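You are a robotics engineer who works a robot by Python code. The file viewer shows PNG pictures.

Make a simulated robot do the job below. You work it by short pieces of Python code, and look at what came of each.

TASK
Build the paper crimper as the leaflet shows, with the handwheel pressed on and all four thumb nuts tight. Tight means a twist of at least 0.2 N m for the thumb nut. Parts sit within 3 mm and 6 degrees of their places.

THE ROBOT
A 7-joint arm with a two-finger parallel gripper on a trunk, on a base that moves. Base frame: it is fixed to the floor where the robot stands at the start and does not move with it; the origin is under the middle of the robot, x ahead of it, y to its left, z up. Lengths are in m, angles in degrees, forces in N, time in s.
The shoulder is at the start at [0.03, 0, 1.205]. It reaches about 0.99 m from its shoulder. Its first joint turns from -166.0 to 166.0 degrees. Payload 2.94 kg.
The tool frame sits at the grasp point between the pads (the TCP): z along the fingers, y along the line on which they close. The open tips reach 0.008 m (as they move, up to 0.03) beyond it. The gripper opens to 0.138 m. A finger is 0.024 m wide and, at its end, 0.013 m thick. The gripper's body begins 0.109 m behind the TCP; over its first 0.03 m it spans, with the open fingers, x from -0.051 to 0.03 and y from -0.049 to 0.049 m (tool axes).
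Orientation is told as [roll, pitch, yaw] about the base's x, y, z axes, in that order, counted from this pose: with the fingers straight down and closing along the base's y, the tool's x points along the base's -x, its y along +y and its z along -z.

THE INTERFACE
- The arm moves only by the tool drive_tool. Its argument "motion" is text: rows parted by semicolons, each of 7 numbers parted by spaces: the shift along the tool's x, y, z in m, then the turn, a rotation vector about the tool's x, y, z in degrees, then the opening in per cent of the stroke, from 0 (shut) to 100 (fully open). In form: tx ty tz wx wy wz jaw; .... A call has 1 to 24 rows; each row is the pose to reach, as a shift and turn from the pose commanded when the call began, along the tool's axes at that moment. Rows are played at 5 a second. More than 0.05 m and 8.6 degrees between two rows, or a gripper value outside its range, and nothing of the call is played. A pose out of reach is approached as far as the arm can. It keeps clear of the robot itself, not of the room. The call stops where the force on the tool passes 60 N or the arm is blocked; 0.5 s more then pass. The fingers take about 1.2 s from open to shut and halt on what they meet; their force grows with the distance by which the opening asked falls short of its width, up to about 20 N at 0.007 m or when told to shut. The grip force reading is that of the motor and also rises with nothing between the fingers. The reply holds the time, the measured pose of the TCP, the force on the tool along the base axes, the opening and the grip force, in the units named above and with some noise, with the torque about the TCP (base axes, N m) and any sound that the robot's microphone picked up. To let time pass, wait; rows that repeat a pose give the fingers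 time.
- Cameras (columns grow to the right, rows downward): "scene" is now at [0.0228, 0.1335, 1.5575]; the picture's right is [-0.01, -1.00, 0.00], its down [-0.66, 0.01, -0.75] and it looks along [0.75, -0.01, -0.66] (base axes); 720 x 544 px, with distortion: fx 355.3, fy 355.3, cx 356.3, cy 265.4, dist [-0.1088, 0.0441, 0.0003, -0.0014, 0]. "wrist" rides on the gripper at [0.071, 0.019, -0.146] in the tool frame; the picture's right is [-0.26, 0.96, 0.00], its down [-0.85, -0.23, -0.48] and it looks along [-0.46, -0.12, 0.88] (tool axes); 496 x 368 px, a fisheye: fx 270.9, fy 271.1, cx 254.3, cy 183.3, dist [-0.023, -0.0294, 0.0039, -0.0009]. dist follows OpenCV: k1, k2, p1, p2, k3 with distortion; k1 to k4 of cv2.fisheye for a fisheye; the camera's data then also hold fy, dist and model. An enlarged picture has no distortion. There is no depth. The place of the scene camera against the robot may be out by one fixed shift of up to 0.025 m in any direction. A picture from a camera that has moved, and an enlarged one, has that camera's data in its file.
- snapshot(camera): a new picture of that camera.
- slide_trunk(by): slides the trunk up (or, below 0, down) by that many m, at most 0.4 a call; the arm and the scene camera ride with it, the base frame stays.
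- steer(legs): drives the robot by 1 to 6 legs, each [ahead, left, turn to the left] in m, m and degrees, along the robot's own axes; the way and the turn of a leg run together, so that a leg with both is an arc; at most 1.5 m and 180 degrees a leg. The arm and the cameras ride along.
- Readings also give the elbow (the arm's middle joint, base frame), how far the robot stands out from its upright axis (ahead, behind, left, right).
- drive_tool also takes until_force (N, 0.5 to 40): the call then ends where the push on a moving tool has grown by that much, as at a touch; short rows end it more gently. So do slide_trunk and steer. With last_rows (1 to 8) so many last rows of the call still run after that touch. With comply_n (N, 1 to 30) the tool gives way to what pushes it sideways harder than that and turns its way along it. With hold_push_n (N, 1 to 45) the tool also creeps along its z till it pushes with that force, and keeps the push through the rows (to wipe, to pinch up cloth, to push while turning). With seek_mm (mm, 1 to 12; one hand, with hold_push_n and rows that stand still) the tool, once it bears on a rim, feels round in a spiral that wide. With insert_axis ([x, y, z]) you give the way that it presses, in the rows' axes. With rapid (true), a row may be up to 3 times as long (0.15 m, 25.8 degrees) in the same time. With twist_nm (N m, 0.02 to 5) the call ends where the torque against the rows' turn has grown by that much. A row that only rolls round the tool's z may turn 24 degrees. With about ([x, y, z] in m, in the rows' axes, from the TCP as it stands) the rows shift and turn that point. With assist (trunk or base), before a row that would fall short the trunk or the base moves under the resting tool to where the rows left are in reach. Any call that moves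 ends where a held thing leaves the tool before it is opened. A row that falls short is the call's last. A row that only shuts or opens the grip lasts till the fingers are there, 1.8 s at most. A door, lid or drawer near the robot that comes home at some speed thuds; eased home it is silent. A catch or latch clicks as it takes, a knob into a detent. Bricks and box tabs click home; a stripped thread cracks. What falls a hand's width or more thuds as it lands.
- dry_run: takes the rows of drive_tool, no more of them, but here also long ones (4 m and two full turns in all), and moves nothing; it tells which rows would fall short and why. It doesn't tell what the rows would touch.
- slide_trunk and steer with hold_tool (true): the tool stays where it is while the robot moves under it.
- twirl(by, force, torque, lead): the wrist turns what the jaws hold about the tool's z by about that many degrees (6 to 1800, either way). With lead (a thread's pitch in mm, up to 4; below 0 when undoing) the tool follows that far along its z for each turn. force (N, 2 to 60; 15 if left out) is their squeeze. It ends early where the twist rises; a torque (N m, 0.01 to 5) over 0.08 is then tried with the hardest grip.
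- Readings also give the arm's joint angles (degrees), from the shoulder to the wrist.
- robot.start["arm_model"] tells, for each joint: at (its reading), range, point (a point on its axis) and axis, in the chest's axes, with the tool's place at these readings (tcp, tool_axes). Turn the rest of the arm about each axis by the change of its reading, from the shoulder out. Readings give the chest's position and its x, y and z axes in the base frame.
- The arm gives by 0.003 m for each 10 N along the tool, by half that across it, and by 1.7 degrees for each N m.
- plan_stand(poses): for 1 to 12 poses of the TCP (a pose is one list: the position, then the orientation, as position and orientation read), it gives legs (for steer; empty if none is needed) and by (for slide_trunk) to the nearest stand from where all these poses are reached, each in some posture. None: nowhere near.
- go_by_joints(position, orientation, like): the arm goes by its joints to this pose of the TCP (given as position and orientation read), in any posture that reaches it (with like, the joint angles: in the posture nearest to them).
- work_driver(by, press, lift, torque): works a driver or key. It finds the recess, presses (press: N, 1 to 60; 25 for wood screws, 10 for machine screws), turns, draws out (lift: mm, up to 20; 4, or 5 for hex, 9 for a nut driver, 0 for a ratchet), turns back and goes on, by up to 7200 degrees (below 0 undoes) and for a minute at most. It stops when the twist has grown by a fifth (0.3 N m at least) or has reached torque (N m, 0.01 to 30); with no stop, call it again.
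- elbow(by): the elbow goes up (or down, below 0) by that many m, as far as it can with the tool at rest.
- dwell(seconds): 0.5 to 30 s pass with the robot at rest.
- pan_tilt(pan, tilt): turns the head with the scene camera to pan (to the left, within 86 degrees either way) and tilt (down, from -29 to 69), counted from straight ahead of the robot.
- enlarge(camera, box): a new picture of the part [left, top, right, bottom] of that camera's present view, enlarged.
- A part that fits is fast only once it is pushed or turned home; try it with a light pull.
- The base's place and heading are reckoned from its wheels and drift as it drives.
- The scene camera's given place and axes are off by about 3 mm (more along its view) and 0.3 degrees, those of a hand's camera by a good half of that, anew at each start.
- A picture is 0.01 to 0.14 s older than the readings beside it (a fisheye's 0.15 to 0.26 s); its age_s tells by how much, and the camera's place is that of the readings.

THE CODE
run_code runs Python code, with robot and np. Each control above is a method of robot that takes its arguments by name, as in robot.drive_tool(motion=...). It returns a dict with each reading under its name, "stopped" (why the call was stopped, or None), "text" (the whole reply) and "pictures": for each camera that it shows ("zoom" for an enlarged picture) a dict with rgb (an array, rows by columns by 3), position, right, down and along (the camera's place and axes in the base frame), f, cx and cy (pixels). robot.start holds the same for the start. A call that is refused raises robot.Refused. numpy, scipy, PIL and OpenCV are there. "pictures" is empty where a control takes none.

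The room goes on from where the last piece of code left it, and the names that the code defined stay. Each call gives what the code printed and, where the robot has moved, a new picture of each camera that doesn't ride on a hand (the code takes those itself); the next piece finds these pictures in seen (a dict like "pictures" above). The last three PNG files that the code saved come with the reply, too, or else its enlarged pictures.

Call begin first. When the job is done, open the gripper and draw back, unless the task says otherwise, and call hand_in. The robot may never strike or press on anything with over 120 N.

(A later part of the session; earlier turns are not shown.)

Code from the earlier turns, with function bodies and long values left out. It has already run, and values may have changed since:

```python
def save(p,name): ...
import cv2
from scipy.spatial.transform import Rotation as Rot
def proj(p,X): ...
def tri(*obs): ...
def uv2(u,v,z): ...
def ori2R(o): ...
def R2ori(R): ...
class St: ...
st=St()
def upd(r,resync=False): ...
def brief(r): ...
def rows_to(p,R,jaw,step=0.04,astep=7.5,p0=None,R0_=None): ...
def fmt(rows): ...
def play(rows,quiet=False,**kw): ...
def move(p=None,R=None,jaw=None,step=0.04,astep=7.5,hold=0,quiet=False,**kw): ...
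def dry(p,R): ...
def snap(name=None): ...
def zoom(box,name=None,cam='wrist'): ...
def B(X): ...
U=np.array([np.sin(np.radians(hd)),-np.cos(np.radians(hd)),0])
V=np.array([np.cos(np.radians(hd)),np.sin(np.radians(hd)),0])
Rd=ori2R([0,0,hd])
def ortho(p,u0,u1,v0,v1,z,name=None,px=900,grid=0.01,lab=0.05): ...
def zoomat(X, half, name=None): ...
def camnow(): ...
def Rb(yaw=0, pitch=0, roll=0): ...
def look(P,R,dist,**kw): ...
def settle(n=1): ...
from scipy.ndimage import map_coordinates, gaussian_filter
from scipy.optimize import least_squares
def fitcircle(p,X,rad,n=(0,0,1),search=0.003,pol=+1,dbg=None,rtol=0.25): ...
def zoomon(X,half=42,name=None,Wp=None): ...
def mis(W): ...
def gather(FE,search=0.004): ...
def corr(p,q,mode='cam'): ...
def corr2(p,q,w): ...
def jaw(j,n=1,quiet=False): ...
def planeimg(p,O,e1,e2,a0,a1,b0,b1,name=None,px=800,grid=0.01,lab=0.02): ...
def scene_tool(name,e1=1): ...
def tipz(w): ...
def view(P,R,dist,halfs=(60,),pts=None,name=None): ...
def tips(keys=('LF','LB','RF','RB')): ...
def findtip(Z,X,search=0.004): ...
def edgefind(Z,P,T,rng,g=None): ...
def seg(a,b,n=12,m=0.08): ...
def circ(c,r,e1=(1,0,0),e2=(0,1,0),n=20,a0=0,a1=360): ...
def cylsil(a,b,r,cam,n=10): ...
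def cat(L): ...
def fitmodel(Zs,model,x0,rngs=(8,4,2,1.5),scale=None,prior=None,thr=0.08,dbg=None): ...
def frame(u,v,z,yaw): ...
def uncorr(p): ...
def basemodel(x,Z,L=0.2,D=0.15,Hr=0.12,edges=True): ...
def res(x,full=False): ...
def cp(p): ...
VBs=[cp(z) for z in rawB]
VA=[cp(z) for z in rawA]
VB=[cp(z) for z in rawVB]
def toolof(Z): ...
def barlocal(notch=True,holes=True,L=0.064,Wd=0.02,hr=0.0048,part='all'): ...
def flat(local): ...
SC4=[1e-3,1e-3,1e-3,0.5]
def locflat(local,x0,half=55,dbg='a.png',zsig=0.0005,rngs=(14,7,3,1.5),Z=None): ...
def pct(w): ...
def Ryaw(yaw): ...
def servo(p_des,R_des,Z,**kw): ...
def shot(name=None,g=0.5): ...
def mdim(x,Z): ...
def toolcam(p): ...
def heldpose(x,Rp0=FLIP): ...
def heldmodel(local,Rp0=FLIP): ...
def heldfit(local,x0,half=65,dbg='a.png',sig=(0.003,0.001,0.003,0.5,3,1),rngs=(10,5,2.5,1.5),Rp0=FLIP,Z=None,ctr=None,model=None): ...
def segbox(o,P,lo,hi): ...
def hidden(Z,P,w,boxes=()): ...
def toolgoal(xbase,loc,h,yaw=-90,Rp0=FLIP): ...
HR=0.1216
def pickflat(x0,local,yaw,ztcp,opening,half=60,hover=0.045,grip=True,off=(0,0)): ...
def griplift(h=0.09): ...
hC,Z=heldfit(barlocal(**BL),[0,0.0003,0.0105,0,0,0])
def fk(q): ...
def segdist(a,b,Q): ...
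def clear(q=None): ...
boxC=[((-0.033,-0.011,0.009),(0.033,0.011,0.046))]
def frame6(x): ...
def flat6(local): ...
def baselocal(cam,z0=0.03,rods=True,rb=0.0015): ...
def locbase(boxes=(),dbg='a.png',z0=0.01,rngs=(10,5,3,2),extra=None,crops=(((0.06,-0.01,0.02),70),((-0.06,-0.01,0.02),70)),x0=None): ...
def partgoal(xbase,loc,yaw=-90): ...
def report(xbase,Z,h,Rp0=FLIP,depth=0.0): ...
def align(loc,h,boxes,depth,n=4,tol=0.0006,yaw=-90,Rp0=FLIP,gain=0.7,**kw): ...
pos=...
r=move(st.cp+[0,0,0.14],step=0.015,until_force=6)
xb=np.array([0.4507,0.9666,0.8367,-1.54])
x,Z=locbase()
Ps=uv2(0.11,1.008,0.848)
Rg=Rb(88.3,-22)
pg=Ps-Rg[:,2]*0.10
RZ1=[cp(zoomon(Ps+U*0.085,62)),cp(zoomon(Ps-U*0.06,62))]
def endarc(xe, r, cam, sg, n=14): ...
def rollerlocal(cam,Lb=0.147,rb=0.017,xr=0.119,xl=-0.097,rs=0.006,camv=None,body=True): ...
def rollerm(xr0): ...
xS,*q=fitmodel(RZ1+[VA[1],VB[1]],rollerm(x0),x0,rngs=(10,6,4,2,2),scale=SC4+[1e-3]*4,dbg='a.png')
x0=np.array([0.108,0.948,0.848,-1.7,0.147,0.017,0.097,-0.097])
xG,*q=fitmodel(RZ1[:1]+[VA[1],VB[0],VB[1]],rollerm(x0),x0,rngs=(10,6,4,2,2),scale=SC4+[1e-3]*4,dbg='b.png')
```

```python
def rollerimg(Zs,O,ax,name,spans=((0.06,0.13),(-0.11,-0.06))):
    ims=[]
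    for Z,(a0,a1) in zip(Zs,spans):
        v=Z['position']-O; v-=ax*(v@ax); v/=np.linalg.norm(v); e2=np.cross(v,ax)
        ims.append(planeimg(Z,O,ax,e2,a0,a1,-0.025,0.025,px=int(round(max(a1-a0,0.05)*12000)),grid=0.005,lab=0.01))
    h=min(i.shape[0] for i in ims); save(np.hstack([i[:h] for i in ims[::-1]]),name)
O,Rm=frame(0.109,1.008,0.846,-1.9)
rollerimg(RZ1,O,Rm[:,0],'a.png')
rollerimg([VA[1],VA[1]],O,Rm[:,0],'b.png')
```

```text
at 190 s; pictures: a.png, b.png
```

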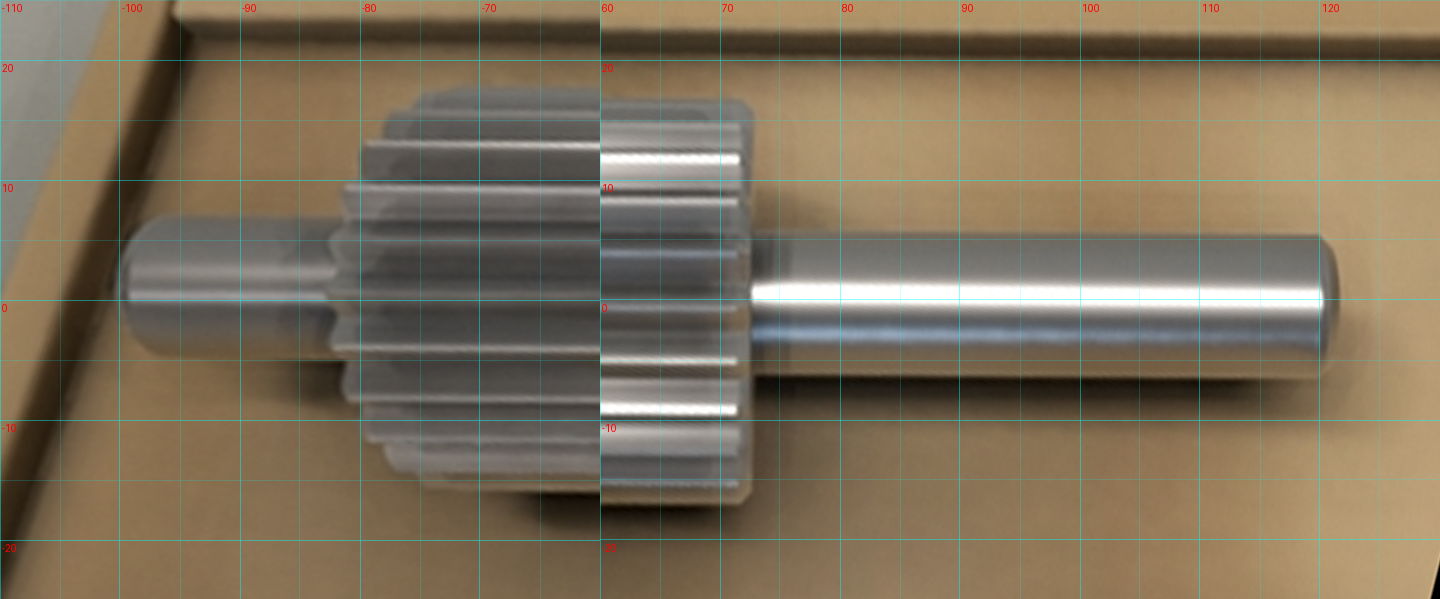

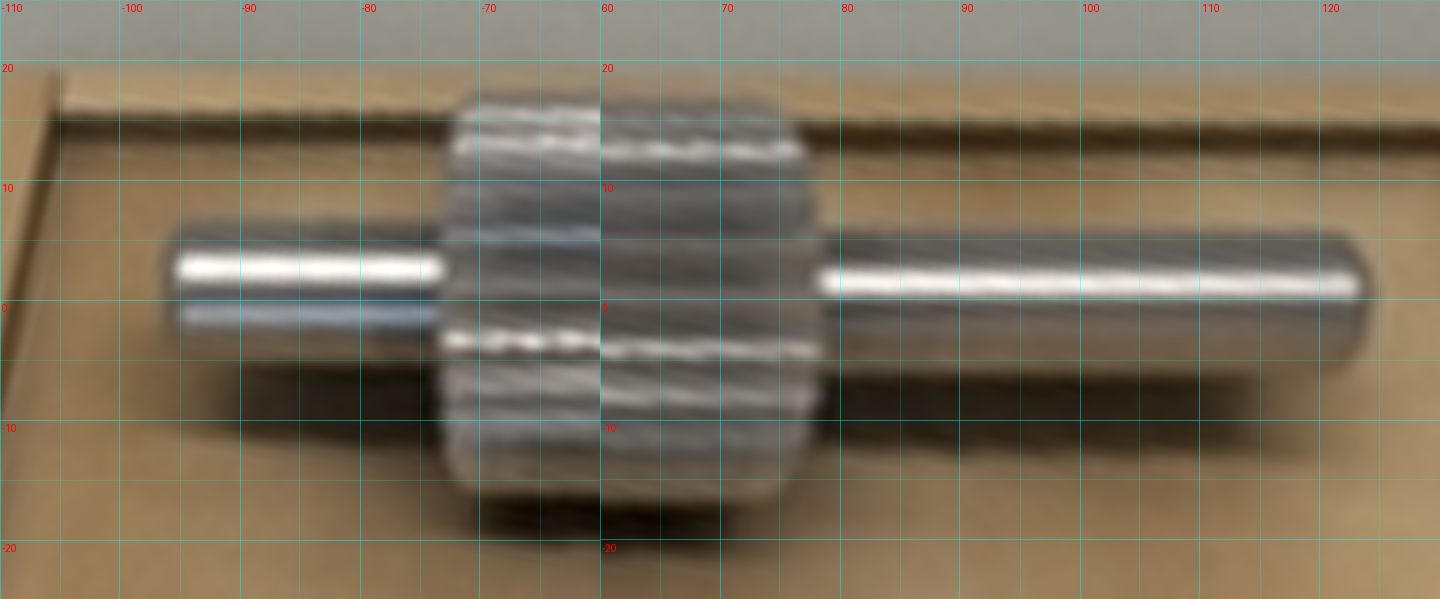

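```python
move(uv2(0.20,0.80,1.05),Rb(45,0),quiet=True)
move(uv2(0.30,0.56,1.10),Rb(0,25),jaw=100,quiet=True); E1=cp(shot())
ortho(E1,-0.1,0.75,0.30,0.70,0.824,'a.png',px=1300,grid=0.025)
Ssc=robot.snapshot(camera='scene')['pictures']['scene']
save(E1,'b.png')
print(B(st.r['chest position']),st.r['robot x, y, heading'],st.r['stands out'])
```

```text
[0.417  0.2618 1.2024] [0.4169, -0.2683, 25.5] [0.465, 0.283, 0.283, 0.283]
at 194 s; pictures: scene, a.png, b.png
```

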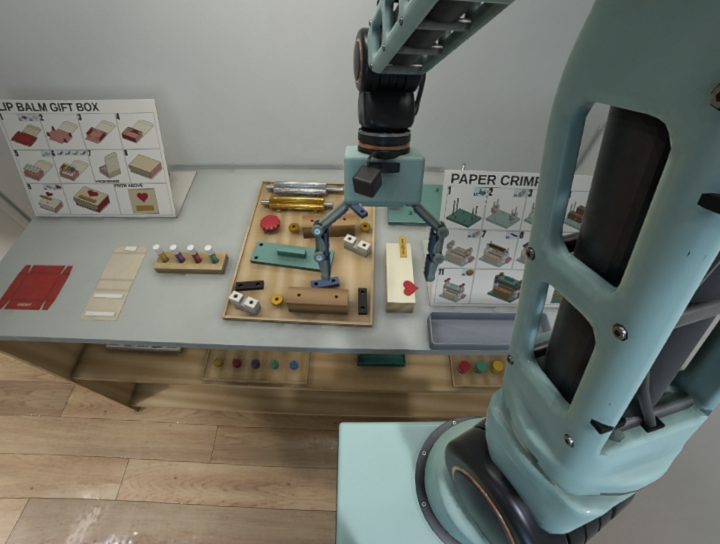

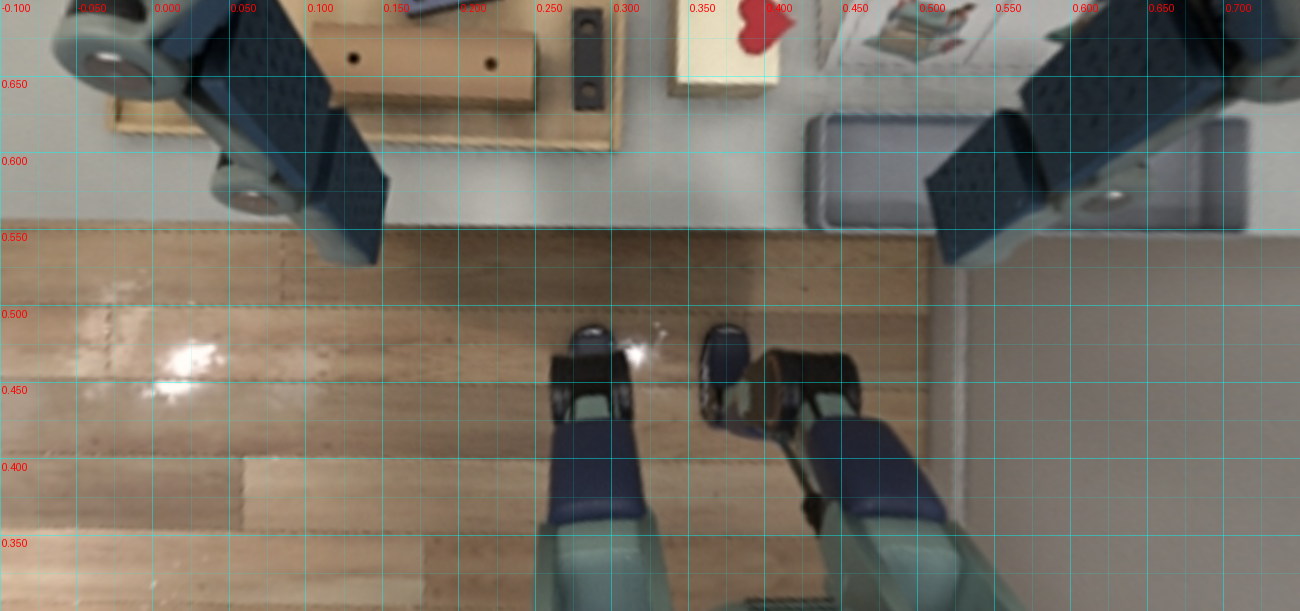

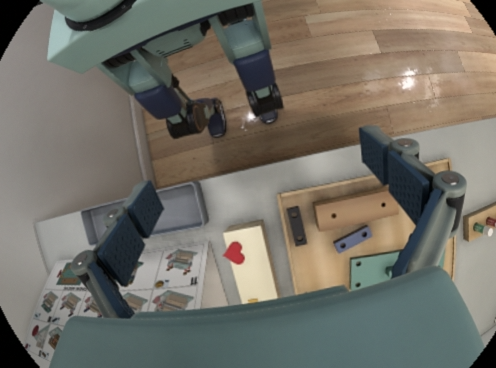

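```python
move(uv2(0.33,0.72,1.10),Rd,jaw=pct(0.06),quiet=True)
r=upd(robot.steer(legs=[[0.0,0.13,0]]),True); print(r['text']); xy=r['robot x, y, heading']; print(B([xy[0],xy[1],0]))
move(uv2(0.33,0.92,1.04),Rd,quiet=True)
move(uv2(0.40,0.95,1.02),Rd,quiet=True)
x,Z=locbase(rngs=(25,14,7,3,2)); xb_old=xb.copy(); xb=x[:4].copy()
x,Z=locbase(); print(clear())
```

```text
t: 196.9
position: [0.7332, 0.1262, 1.0998]
orientation: [-0.5, 0.0, 25.3]
wrist_force: [0.0, 0.3, 0.4]
wrist_torque: [-0.08, -0.03, 0.02]
gripper_width: 0.0601
finger_force: 0.0
joint angles: [-24.9, 16.0, -16.1, 108.8, 4.9, 56.0, 7.1]
elbow: [0.4762, -0.0388, 1.5395]
trunk travel left (down, up): [-0.423, 0.031]
robot x, y, heading: [0.3591, -0.1493, 25.9]
stands out: [0.51, 0.283, 0.283, 0.283]
chest position: [0.3548, -0.1457, 1.2029]
chest axes: [[0.8997, 0.4366, 0.0], [-0.4366, 0.8997, -0.0013], [-0.0006, 0.0012, 1.0]]
head pan, tilt: [0.0, 55.1]
[0.2871 0.2624 0.    ]
base [ 0.4492  0.966   0.838  -1.0262 -0.1113 -0.6085] d [-1.4569 -0.6197  1.3159] [  0.41   0.75 164.  ]
base [ 0.4492  0.9659  0.8382 -1.0193 -0.0775 -0.5808] d [-0.0563 -0.0377  0.22  ] [  0.38   0.77 164.  ]
{'upper': np.float64(0.351), 'fore': np.float64(0.238), 'hand': np.float64(0.152), 'cam': np.float64(0.128), 'wrist': array([0.4  , 0.951, 1.291]), 'elbow': array([0.317, 0.616, 1.358])}
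at 201 s; pictures: scene, a.png
```

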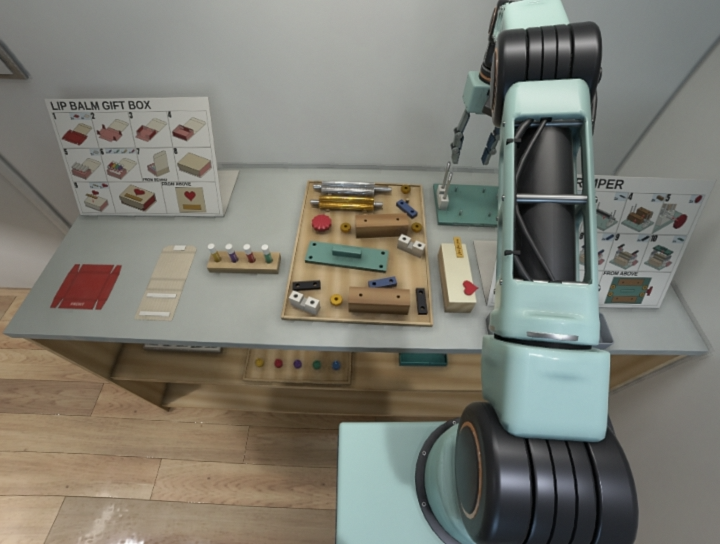

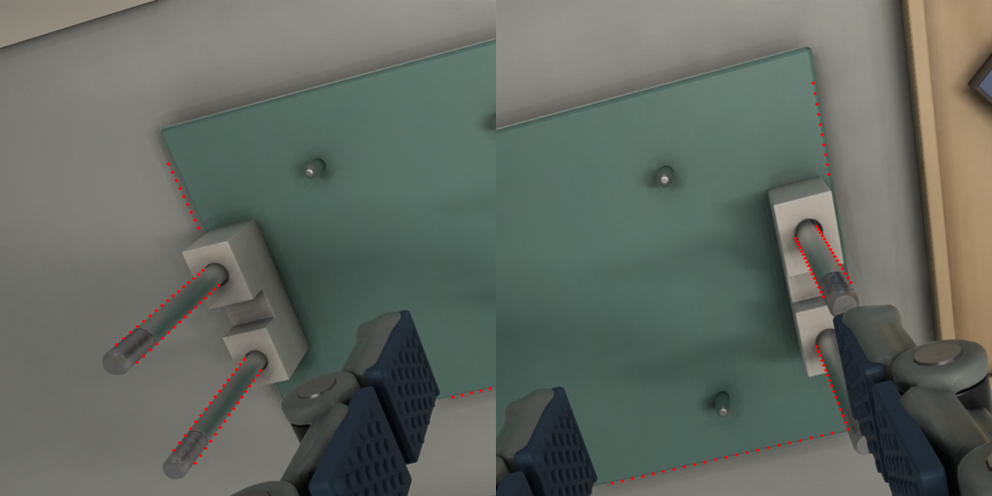

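```python
def remap(x,old,new):
    a=np.radians(new[3]-old[3]); d=np.array(x[:2])-old[:2]
    y=np.array(x,float); y[:2]=new[:2]+np.array([[np.cos(a),-np.sin(a)],[np.sin(a),np.cos(a)]])@d
    if len(y)>3: y[3]+=new[3]-old[3]
    return y
xb0=xb_old.copy(); xb[2]=0.8368
xS=remap([0.109,1.0083,0.846,-2.35],xb0,xb); print(xS)
def rollerR(ang,th,side=1):
    # tool x along the roller (side=+1: camera at the right), fingers leaning forward by th
    O,Rm=frame(0,0,0,ang); ex=Rm[:,0]*side; ez=-Rm[:,2]*np.cos(np.radians(th))+Rm[:,1]*np.sin(np.radians(th))
    return np.array([ex,np.cross(ez,ex),ez]).T
O,Rm=frame(*xS); Rg=rollerR(xS[3],10); Pg=O+Rm[:,0]*0.0023
print(dry(Pg-Rg[:,2]*0.021,Rg))
move(uv2(0.27,0.95,1.03),Rb(45),quiet=True)
move(Pg-Rg[:,2]*0.12,Rg,jaw=pct(0.043),quiet=True)
move(Pg-Rg[:,2]*0.06,Rg,step=0.015); shot()
RZ=[cp(zoomon(O+Rm[:,0]*0.095,62)),cp(zoomon(O-Rm[:,0]*0.075,62))]
rollerimg(RZ,O,Rm[:,0],'a.png'); save(st.W,'b.png')
pt,Rt=toolof(RZ[0]); print(Rg.T@(pt-Pg)*1000,np.degrees(Rot.from_matrix(Rg.T@Rt).as_rotvec()))
```

```text
[ 0.1072  1.0046  0.846  -1.8362]
every row is in reach
t 205.3 p [0.9484 0.3204 0.9034] o [-9.9, 0.1, 113.1] F [-0.5, 0.2, 0.7] T [-0.01, 0.01, 0.02] w 0.0429 gf 0.0 stop None
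[  0.8701   0.0971 -58.8304] [-0.1338  0.0635 -0.0235]
at 206 s; pictures: scene, a.png, b.png
```

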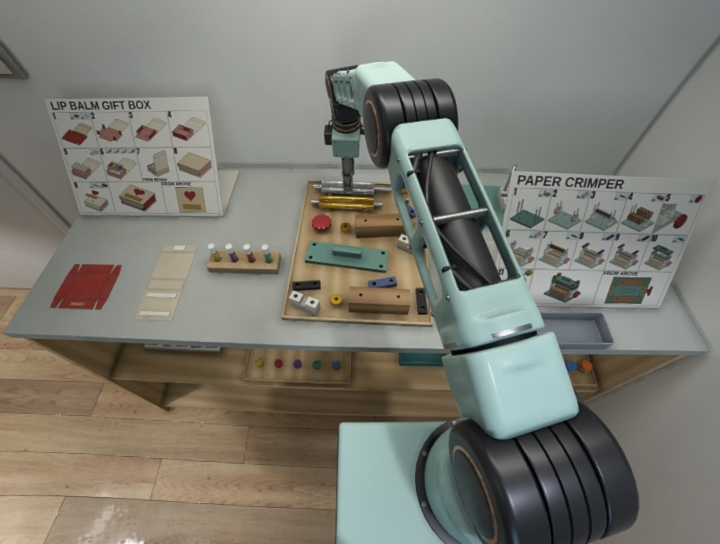

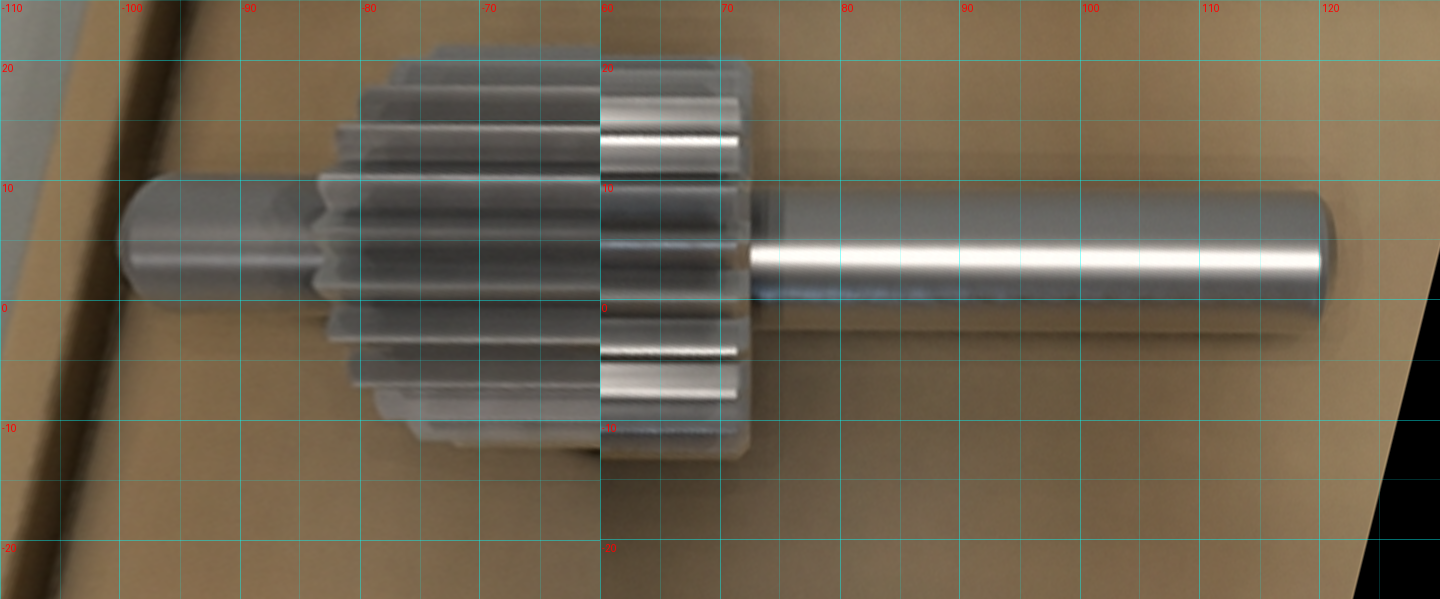

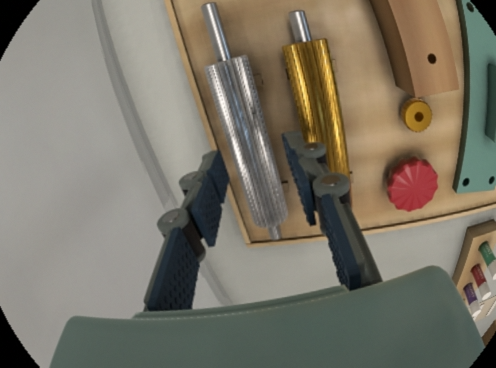

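```python
xb=xb0.copy()
xS=np.array([0.1072+0.0001,1.0046+0.0041,0.846,-1.836-0.42])
O,Rm=frame(*xS); Rg=rollerR(xS[3],10); Pg=O+Rm[:,0]*0.0023
servo(Pg-Rg[:,2]*0.05,Rg,RZ[0],step=0.01); shot(); Z=cp(zoomon(O,60))
pt,Rt=toolof(Z); print(Rg.T@(pt-Pg)*1000,np.degrees(Rot.from_matrix(Rg.T@Rt).as_rotvec()))
r=servo(Pg-Rg[:,2]*0.0215,Rg,Z,step=0.004,until_force=4); shot()
RZ=[cp(zoomon(O+Rm[:,0]*0.095,70)),cp(zoomon(O-Rm[:,0]*0.075,62))]
rollerimg(RZ,O,Rm[:,0],'a.png'); zoom([150,90,350,290],'b.png')
pt,Rt=toolof(RZ[0]); print(Rg.T@(pt-Pg)*1000,np.degrees(Rot.from_matrix(Rg.T@Rt).as_rotvec()),st.r['mean force'],st.r['joint angles'])
```

```text
t 206.7 p [0.9523 0.3232 0.8965] o [-9.7, 0.1, 112.7] F [-0.2, 1.0, 0.2] T [0.0, 0.0, -0.01] w 0.0429 gf 0.1 stop None
[  0.1501   0.3058 -51.4197] [-0.0809  0.0848  0.0983]
t 209.3 p [0.9569 0.3261 0.8678] o [-10.2, -0.3, 112.7] F [0.1, -0.2, -0.3] T [0.06, -0.01, 0.01] w 0.0429 gf 0.0 stop None
[ -0.6788   0.0716 -21.9168] [ 0.1117 -0.2057  0.0742] [-0.01, -0.11, -0.02] [-13.8, 76.7, 0.3, 38.3, -3.6, 55.2, -71.1]
at 210 s; pictures: scene, a.png, b.png
```

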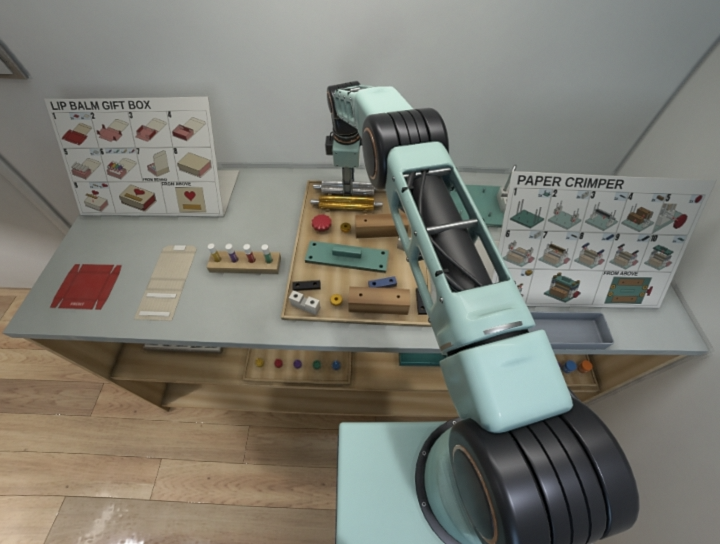

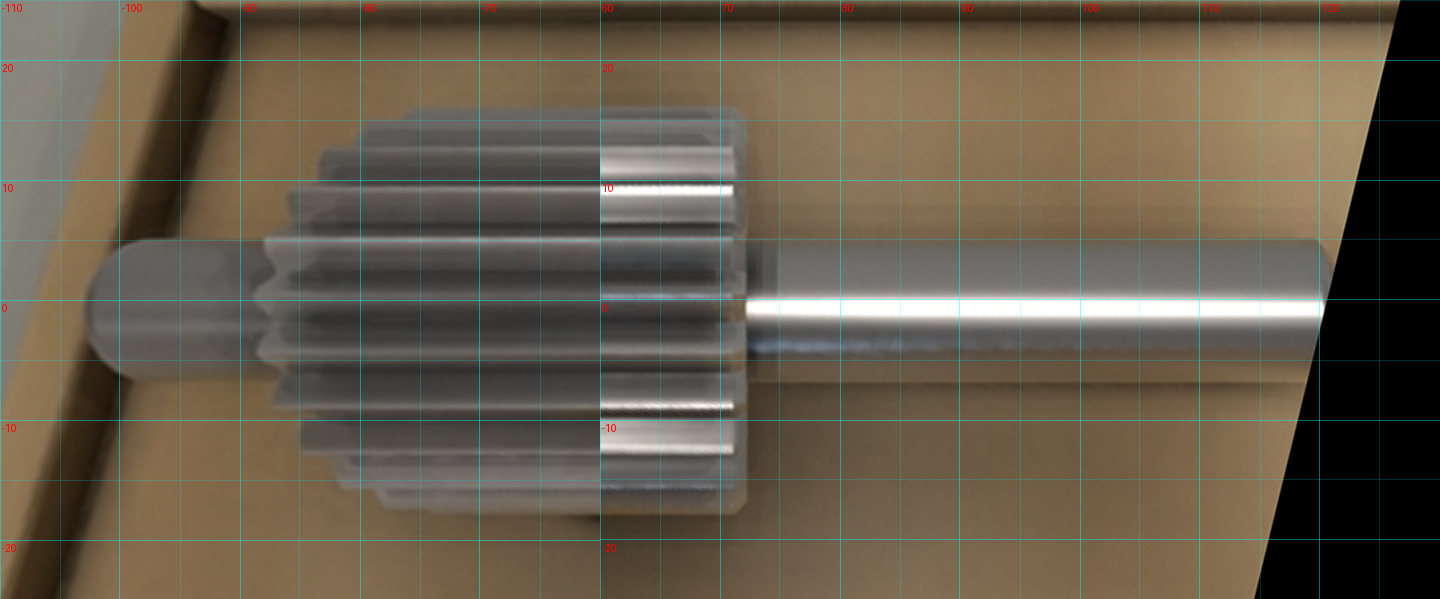

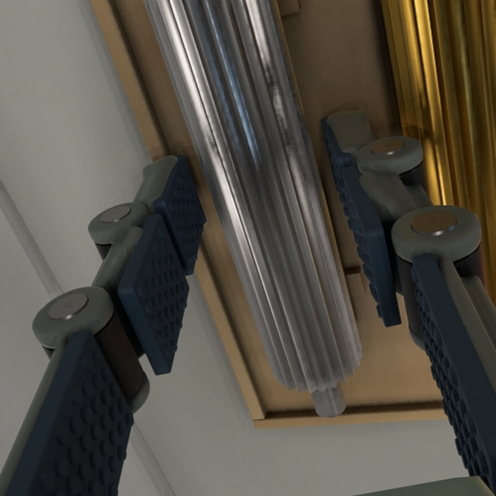

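```python
jaw(0); jaw(0)
r=move(st.cp+[0,0,0.012],step=0.002); r=upd(robot.dwell(seconds=1.5)); print(r['text'])
shot()
def heldroller(h,name='a.png'):
    o,Rp=heldpose(h,np.eye(3))
    Zs=[toolcam(cp(zoomon(st.p+st.R@(o+Rp[:,0]*a),hh))) for a,hh in((0.095,70),(-0.075,62))]
    rollerimg(Zs,o,Rp[:,0],name); return Zs
hS=np.array([-0.002,0,0.022,0,0,0])
HZ=heldroller(hS)
```

```text
t 210.3 p [0.9565 0.3259 0.8673] o [-10.0, -0.3, 112.7] F [-0.6, -0.6, 0.3] T [-0.06, 0.05, -0.01] w 0.0332 gf 19.6 stop None
t 210.6 p [0.9565 0.3259 0.8673] o [-10.0, -0.3, 112.7] F [-2.3, -0.8, 0.1] T [-0.03, 0.04, -0.01] w 0.0332 gf 20.2 stop None
t 212.3 p [0.9569 0.3283 0.8786] o [-10.1, -0.2, 112.7] F [0.1, 0.4, -2.9] T [-0.02, -0.01, 0.01] w 0.0332 gf 20.0 stop None
t: 213.8
position: [0.957, 0.3284, 0.8785]
orientation: [-10.1, -0.3, 112.7]
wrist_force: [0.5, -0.8, -4.3]
mean force: [-0.09, 0.15, -3.34]
wrist_torque: [0.01, 0.03, 0.02]
gripper_width: 0.0332
finger_force: 20.0
joint angles: [-13.9, 75.6, 0.3, 38.6, -3.7, 56.1, -71.1]
elbow: [0.6577, 0.0923, 1.2573]
trunk travel left (down, up): [-0.423, 0.031]
robot x, y, heading: [0.3591, -0.1493, 25.9]
stands out: [0.784, 0.283, 0.283, 0.283]
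chest position: [0.3576, -0.1462, 1.2024]
chest axes: [[0.8997, 0.4366, -0.0005], [-0.4366, 0.8997, -0.0001], [0.0004, 0.0003, 1.0]]
head pan, tilt: [0.0, 55.1]
at 214 s; pictures: scene, a.png
```

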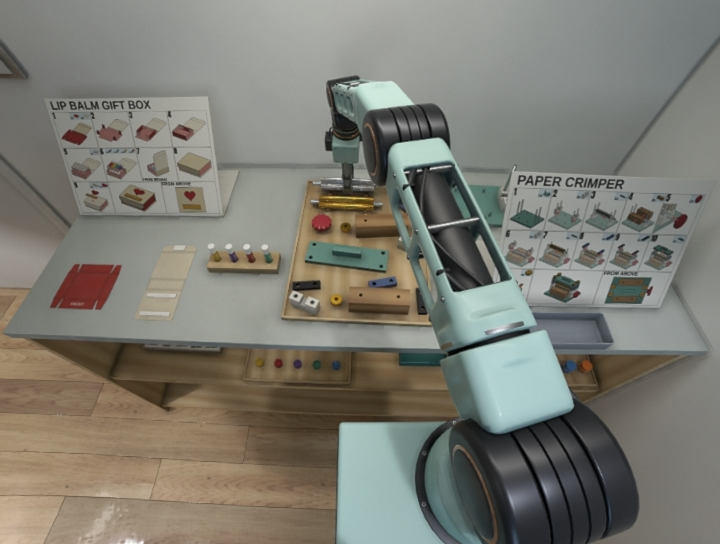

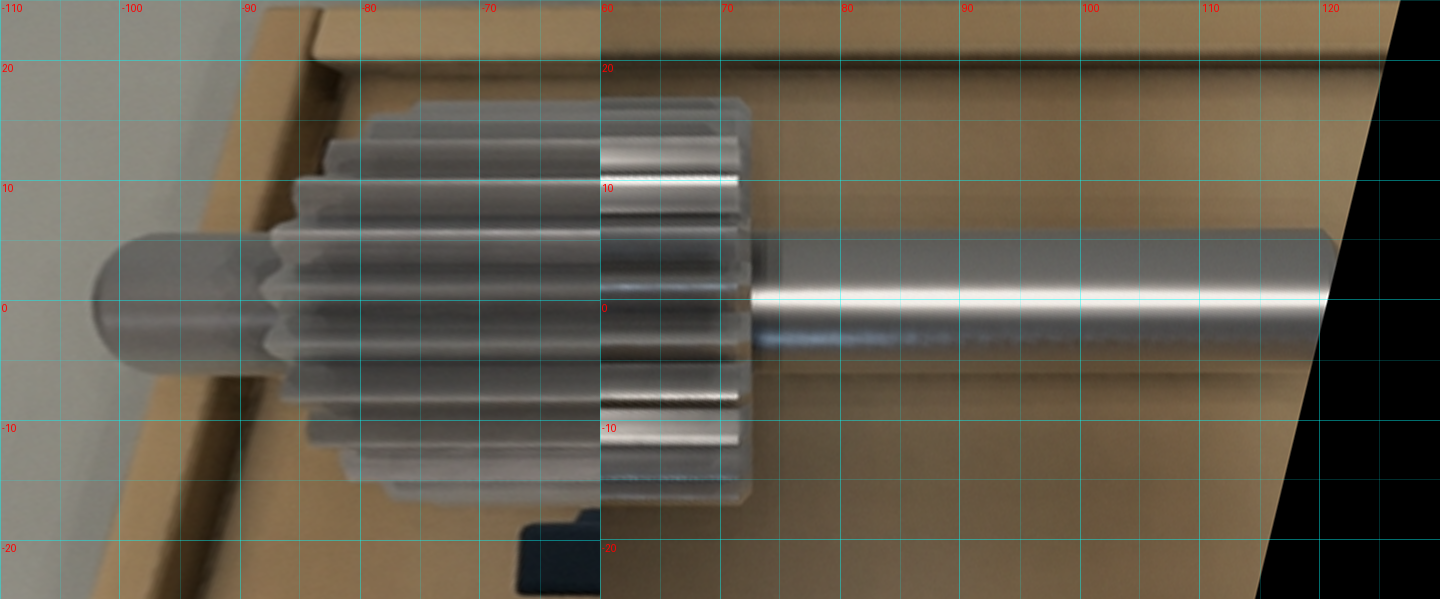

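```python
RpS=rollerR(0,10).T@frame(0,0,0,0)[1]
hS=np.array([-0.0019,-0.0001,0.022,0,0,0.05])
move(st.cp+[0,0,0.05]-V*0.01,step=0.01,quiet=True)
move(uv2(0.12,0.965,1.03),step=0.02,quiet=True)
pg,Rg=toolgoal(xb,(0,0,HR+0.017+0.025),hS,0,RpS); print(B(pg),dry(pg,Rg))
move(pg,Rg,step=0.025); print(clear())
boxS=[((-0.076,-0.018,0.004),(0.072,0.018,0.04)),((-0.1,-0.007,0.015),(0.12,0.007,0.029))]
def blocktops(cam,z=0.034):
    Ls=[]
    for sx in(-1,1):
        for sy in(-1,1):
            Ls.append(seg((sx*0.085-0.0098,sy*0.0318,z),(sx*0.085+0.0098,sy*0.0318,z),4))
    return cat(Ls)
x,Z=locbase(boxS,rngs=(14,7,3,2)); report(x,Z,hS,RpS); save(st.W,'b.png')
```

```text
[0.4525 0.9626 1.0219] every row is in reach
t 220.8 p [ 1.0647 -0.0009  1.0221] o [-10.2, 0.2, 113.2] F [0.0, -0.4, -3.9] T [-0.03, -0.04, 0.0] w 0.0326 gf 20.3 stop None
{'upper': np.float64(0.377), 'fore': np.float64(0.229), 'hand': np.float64(0.149), 'cam': np.float64(0.146), 'wrist': array([0.448, 0.918, 1.29 ]), 'elbow': array([0.37 , 0.59 , 1.389])}
base [ 0.4486  0.9678  0.8354 -1.1977 -0.0131  0.8372] d [-2.0513  1.2032 -1.2907] [  0.17   0.73 113.  ]
part in base mm [ -1.4349   0.8705 165.5151] rpy [ 0.1321 -0.9136 -0.1659]
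at 221 s; pictures: scene, a.png, b.png
```

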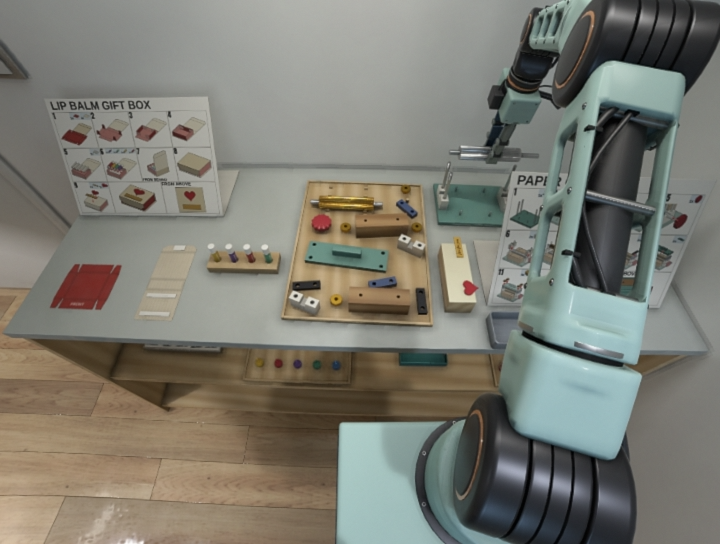

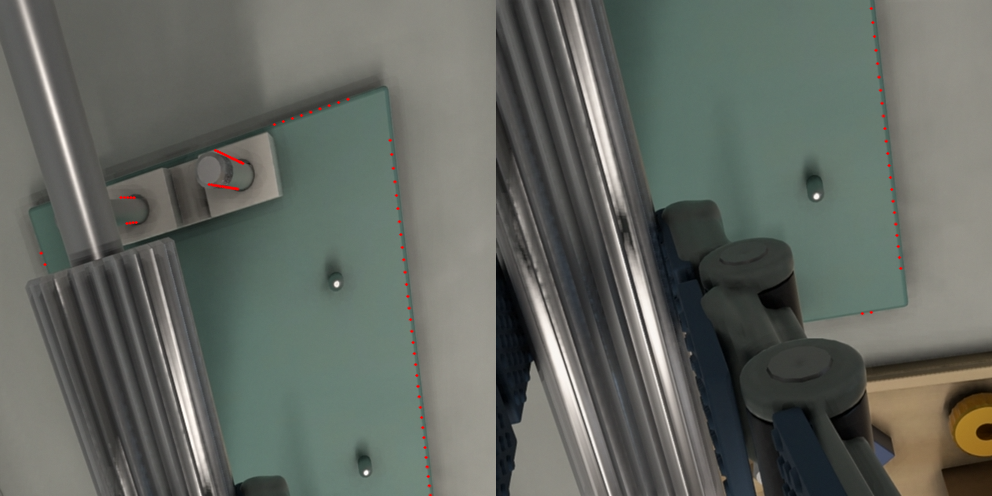

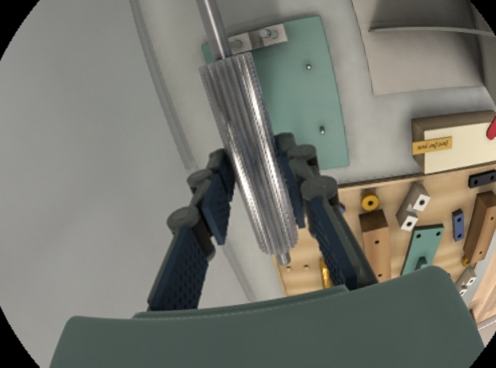

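```python
def gimg(Z,mode):
    a=Z['rgb'].astype(float)
    if mode==0: return gaussian_filter(np.sqrt(a+4),(0.7,0.7,0))
    a=gaussian_filter(a,(0.8,0.8,0))
    if mode==1: c=(a[...,1]-a[...,0])/(a[...,1]+a[...,0]+10)*12
    if mode==2: c=(a[...,0]-a[...,1])/(a[...,1]+a[...,0]+10)*8
    return np.repeat(c[...,None],3,2)/np.sqrt(3)
def fitmodel(Zs,model,x0,rngs=(8,4,2,1.5),scale=None,prior=None,thr=0.08,dbg=None,modes=None):
    x=np.array(x0,float); ms=[0] if modes is None else sorted(set(modes)); gs=[{m:gimg(Z,m) for m in ms} for Z in Zs]
    for rng in rngs:
        F=[]
        for Z,g in zip(Zs,gs):
            P,T=model(x,Z); q,n,s=edgefind(Z,P,T,rng,g[ms[0]])
            for m in ms[1:]:
                k=np.array(modes)==m; q[k],n[k],s[k]=edgefind(Z,P[k],T[k],rng,g[m])
            F.append((q,n,s))
        fs=max(0.4,rng/5)
        def res(y):
            o=np.concatenate([(((proj(Z,model(y,Z)[0])-q)*n).sum(1))[s>thr] for Z,(q,n,s) in zip(Zs,F)]); res.o=o
            o=np.sign(o)*fs*np.sqrt(np.log1p((o/fs)**2))
            return o if prior is None else np.r_[o,prior(y)]
        f=least_squares(res,x,x_scale=scale if scale is not None else 1e-3); x=f.x; res(x)
    if dbg:
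        ims=[]
        for Z in Zs:
            im=Z['rgb'].copy()
            for q in proj(Z,model(x,Z)[0]):
                if np.all(np.abs(q)<2000): cv2.circle(im,(int(round(q[0]*16)),int(round(q[1]*16))),14,(255,0,0),-1,cv2.LINE_AA,4)
            ims.append(im)
        save(np.hstack(ims),dbg)
    return x,np.median(np.abs(res.o)),np.mean(np.abs(res.o)<0.7),len(res.o)
def basefeat(cam,z0=0.01,rb=0.0015,HP=0.016,pins=True):
    L=0.2-2*rb;D=0.15-2*rb;Ls=[];M=[]
    cs=[(-L/2,-D/2,-rb),(L/2,-D/2,-rb),(L/2,D/2,-rb),(-L/2,D/2,-rb)]
    for i in range(4):
        a=np.array(cs[i]);b=np.array(cs[(i+1)%4]); m=(a+b)/2; m[2]=0
        if (cam-m)@m<0:
            e=(b-a)*0.06; P,T=cylsil(a-e,b+e,rb,cam,40); k=(P-(a+b)/2)@m>0; Ls.append((P[k],T[k])); M+=[1]*k.sum()
    for sx in(-1,1):
        for sy in(-1,1):
            c=np.array([sx*0.085,sy*0.02,0]); Ls.append(cylsil(c+[0,0,z0],c+[0,0,0.118],0.004,cam,16)); M+=[0]*32
            Ls.append(circ(c+[0,0,HR],0.003,n=12)); M+=[0]*12
            if pins: Ls.append(circ((sx*0.04,sy*0.046,HP),0.001,n=12)); M+=[0]*12
    P,T=cat(Ls); return P,T,np.array(M)
st.HP=0.016; st.pins=True
def locbase(boxes=(),dbg='a.png',z0=0.01,rngs=(10,5,3,2),extra=None,crops=(((0.06,-0.01,0.02),70),((-0.06,-0.01,0.02),70)),x0=None,Zs=None):
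    x0=np.r_[xb[:4],0,0] if x0 is None else x0; O,Rm=frame6(x0)
    if Zs is None: shot(); Zs=[cp(zoomon(O+Rm@np.array(c),h)) for c,h in crops]
    Z=Zs[0]; cam=Rm.T@(Z['position']-O); P,T,M=basefeat(cam,z0,HP=st.HP,pins=st.pins)
    h=hidden(Z,O+P@Rm.T,st.r['gripper_width'],boxes)
    for lo,hi in st.obst: h|=segbox(cam,P,lo,hi)
    P,T,M=P[~h],T[~h],M[~h]
    if extra is not None:
        P2,T2=extra(cam); h=hidden(Z,O+P2@Rm.T,st.r['gripper_width'],boxes); P,T=cat([(P,T),(P2[~h],T2[~h])]); M=np.r_[M,np.zeros((~h).sum(),int)]
    x,*q=fitmodel(Zs,flat6((P,T)),x0,rngs=rngs,scale=SC4+[0.3,0.3],dbg=dbg,prior=lambda y:(y-x0)/[0.003,0.003,0.0007,0.2,0.1,0.1],modes=M)
    print('base',x,'d',(x-x0)[:3]*1000,np.round(q,2)); st.Zs=Zs; return x,Z
# pin height from the earlier survey views
for k,a,b in[('FL',(317,288),(282,209)),('FR',(299,180),(173,237))]:
    X,e=tri((VBs[3],a),(VBs[2],b)); print(k,frame(*xb)[1].T@(X-frame(*xb)[0])*1000,e)
x,Z=locbase(boxS,Zs=st.Zs,rngs=(14,7,3,2)); report(x,Z,hS,RpS);
```

```text
FL [-38.7581 -44.933   15.6222] [0.002 0.002]
FR [ 40.023  -45.6972  13.5397] [0.0009 0.0009]
base [ 0.4487  0.9666  0.8368 -1.2     0.0468  0.0165] d [-1.9849 -0.0497  0.1315] [  0.22   0.92 157.  ]
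part in base mm [  0.8439   2.2937 164.0944] rpy [ 0.0722 -0.0929 -0.1655]
at 221 s; pictures: a.png
```

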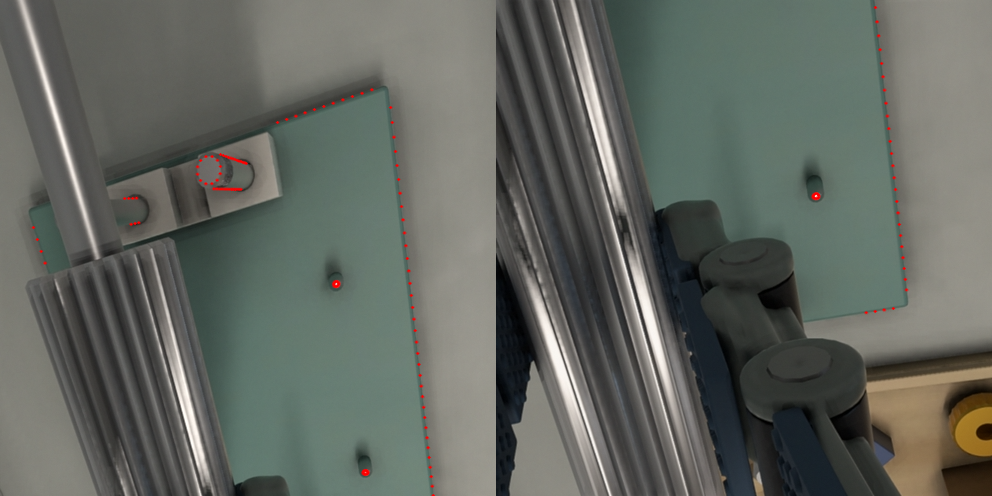

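```python
xb=np.array([0.4487,0.9666,0.8368,-1.25]); st.HP=0.015
pg,Rg=toolgoal(x,(0,0,0.062),hS,0,RpS)
r=servo(pg,Rg,Z,step=0.006,until_force=4); print(clear())
shot(); o,Rp=heldpose(hS,RpS); HZ=[toolcam(cp(zoomon(st.p+st.R@(o+Rp[:,0]*a),hh))) for a,hh in((0.095,70),(-0.075,62))]; rollerimg(HZ,o,Rp[:,0],'b.png')
x,Z,pos=align((0,0,0.058),hS,boxS,0.0,yaw=0,Rp0=RpS,n=3)
```

```text
t 226.0 p [ 1.0613 -0.0046  0.9186] o [-10.0, 0.0, 113.8] F [-0.5, -0.4, -4.4] T [-0.02, -0.03, -0.03] w 0.0326 gf 20.1 stop None
{'upper': np.float64(0.33), 'fore': np.float64(0.14), 'hand': np.float64(0.127), 'cam': np.float64(0.112), 'wrist': array([0.451, 0.914, 1.186]), 'elbow': array([0.377, 0.61 , 1.346])}
base [ 0.448   0.9659  0.8368 -1.5489  0.06    0.0364] d [-0.7066 -0.7234  0.0485] [  0.21   0.8  125.  ]
part in base mm [ 1.5765 -1.4534 61.4145] rpy [-0.0305 -0.1457  0.2492]
base [ 0.4482  0.9667  0.8369 -1.59    0.0606  0.0088] d [-0.5241  0.1097  0.0905] [  0.2    0.78 117.  ]
part in base mm [-0.0512 -0.4055 58.201 ] rpy [-0.0335  0.3316  0.2645]
at 228 s; pictures: scene, b.png, a.png
```

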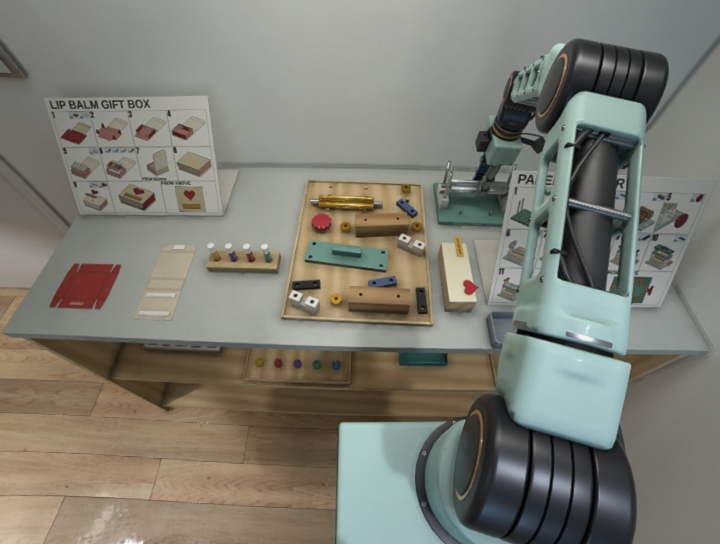

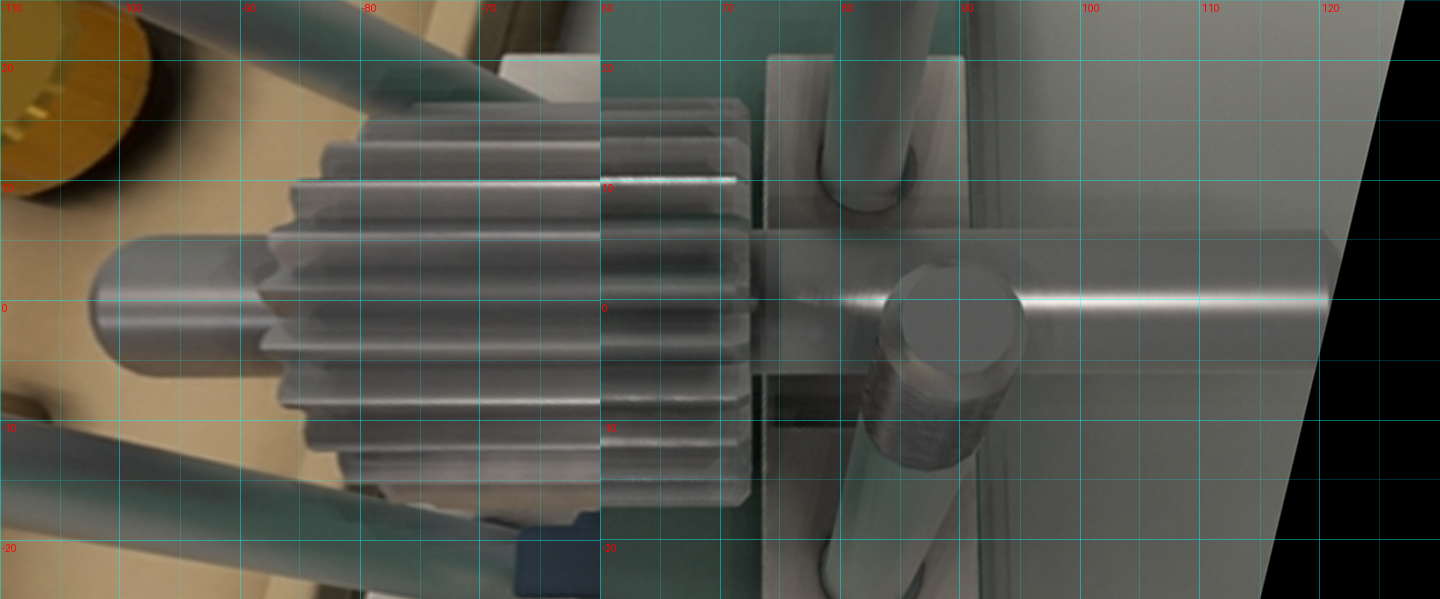

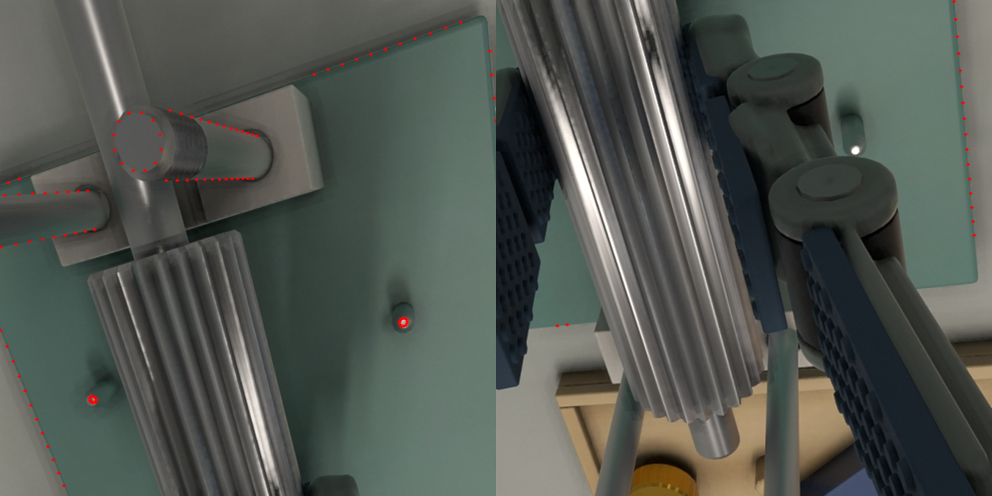

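```python
r=move(st.cp+[0,0,-0.015],step=0.002,until_force=3)
x,Z=locbase(boxS); pos,Rw=report(x,Z,hS,RpS); print(st.r['mean force'])
if not r['stopped']:
    r=move(st.cp+[0,0,-(pos[2]-0.0275)-0.003],step=0.001,until_force=4)
    x,Z=locbase(boxS); pos,Rw=report(x,Z,hS,RpS); print(st.r['mean force'],clear())
```

```text
t 230.2 p [ 1.0613 -0.0023  0.9014] o [-9.9, -0.4, 113.8] F [-0.2, 0.5, -3.6] T [0.02, 0.0, 0.0] w 0.0326 gf 20.2 stop None
base [ 0.4486  0.9652  0.8365 -1.5857  0.0516 -0.0224] d [-0.1408 -1.3755 -0.334 ] [  0.21   0.75 111.  ]
part in base mm [ 0.1728 -0.0683 43.4603] rpy [-0.0702  0.3285  0.27  ]
[0.31, 0.11, -3.81]
!! stopped in row 19: the force on the tool changed by as much as was asked; the commanded pose now lies on the row's line, as far along as the tool got []
t 235.0 p [ 1.0628 -0.0024  0.8851] o [-9.9, -0.2, 113.8] F [0.2, -0.5, -3.5] T [-0.06, 0.0, -0.03] w 0.0326 gf 20.3 stop stopped in row 19: the force on the tool changed by as much as was asked; the commanded pose now lies on the row's line, as far along as the tool got
base [ 0.4485  0.9664  0.836  -1.5926  0.0607 -0.0635] d [-0.2023 -0.2077 -0.7882] [ 0.38  0.66 94.  ]
part in base mm [ 0.861  -0.4136 27.8886] rpy [-0.112   0.2756  0.3058]
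[-0.09, -0.2, -2.19] {'upper': np.float64(0.308), 'fore': np.float64(0.115), 'hand': np.float64(0.123), 'cam': np.float64(0.122), 'wrist': array([0.453, 0.915, 1.154]), 'elbow': array([0.381, 0.617, 1.325])}
at 236 s; pictures: scene, a.png
```

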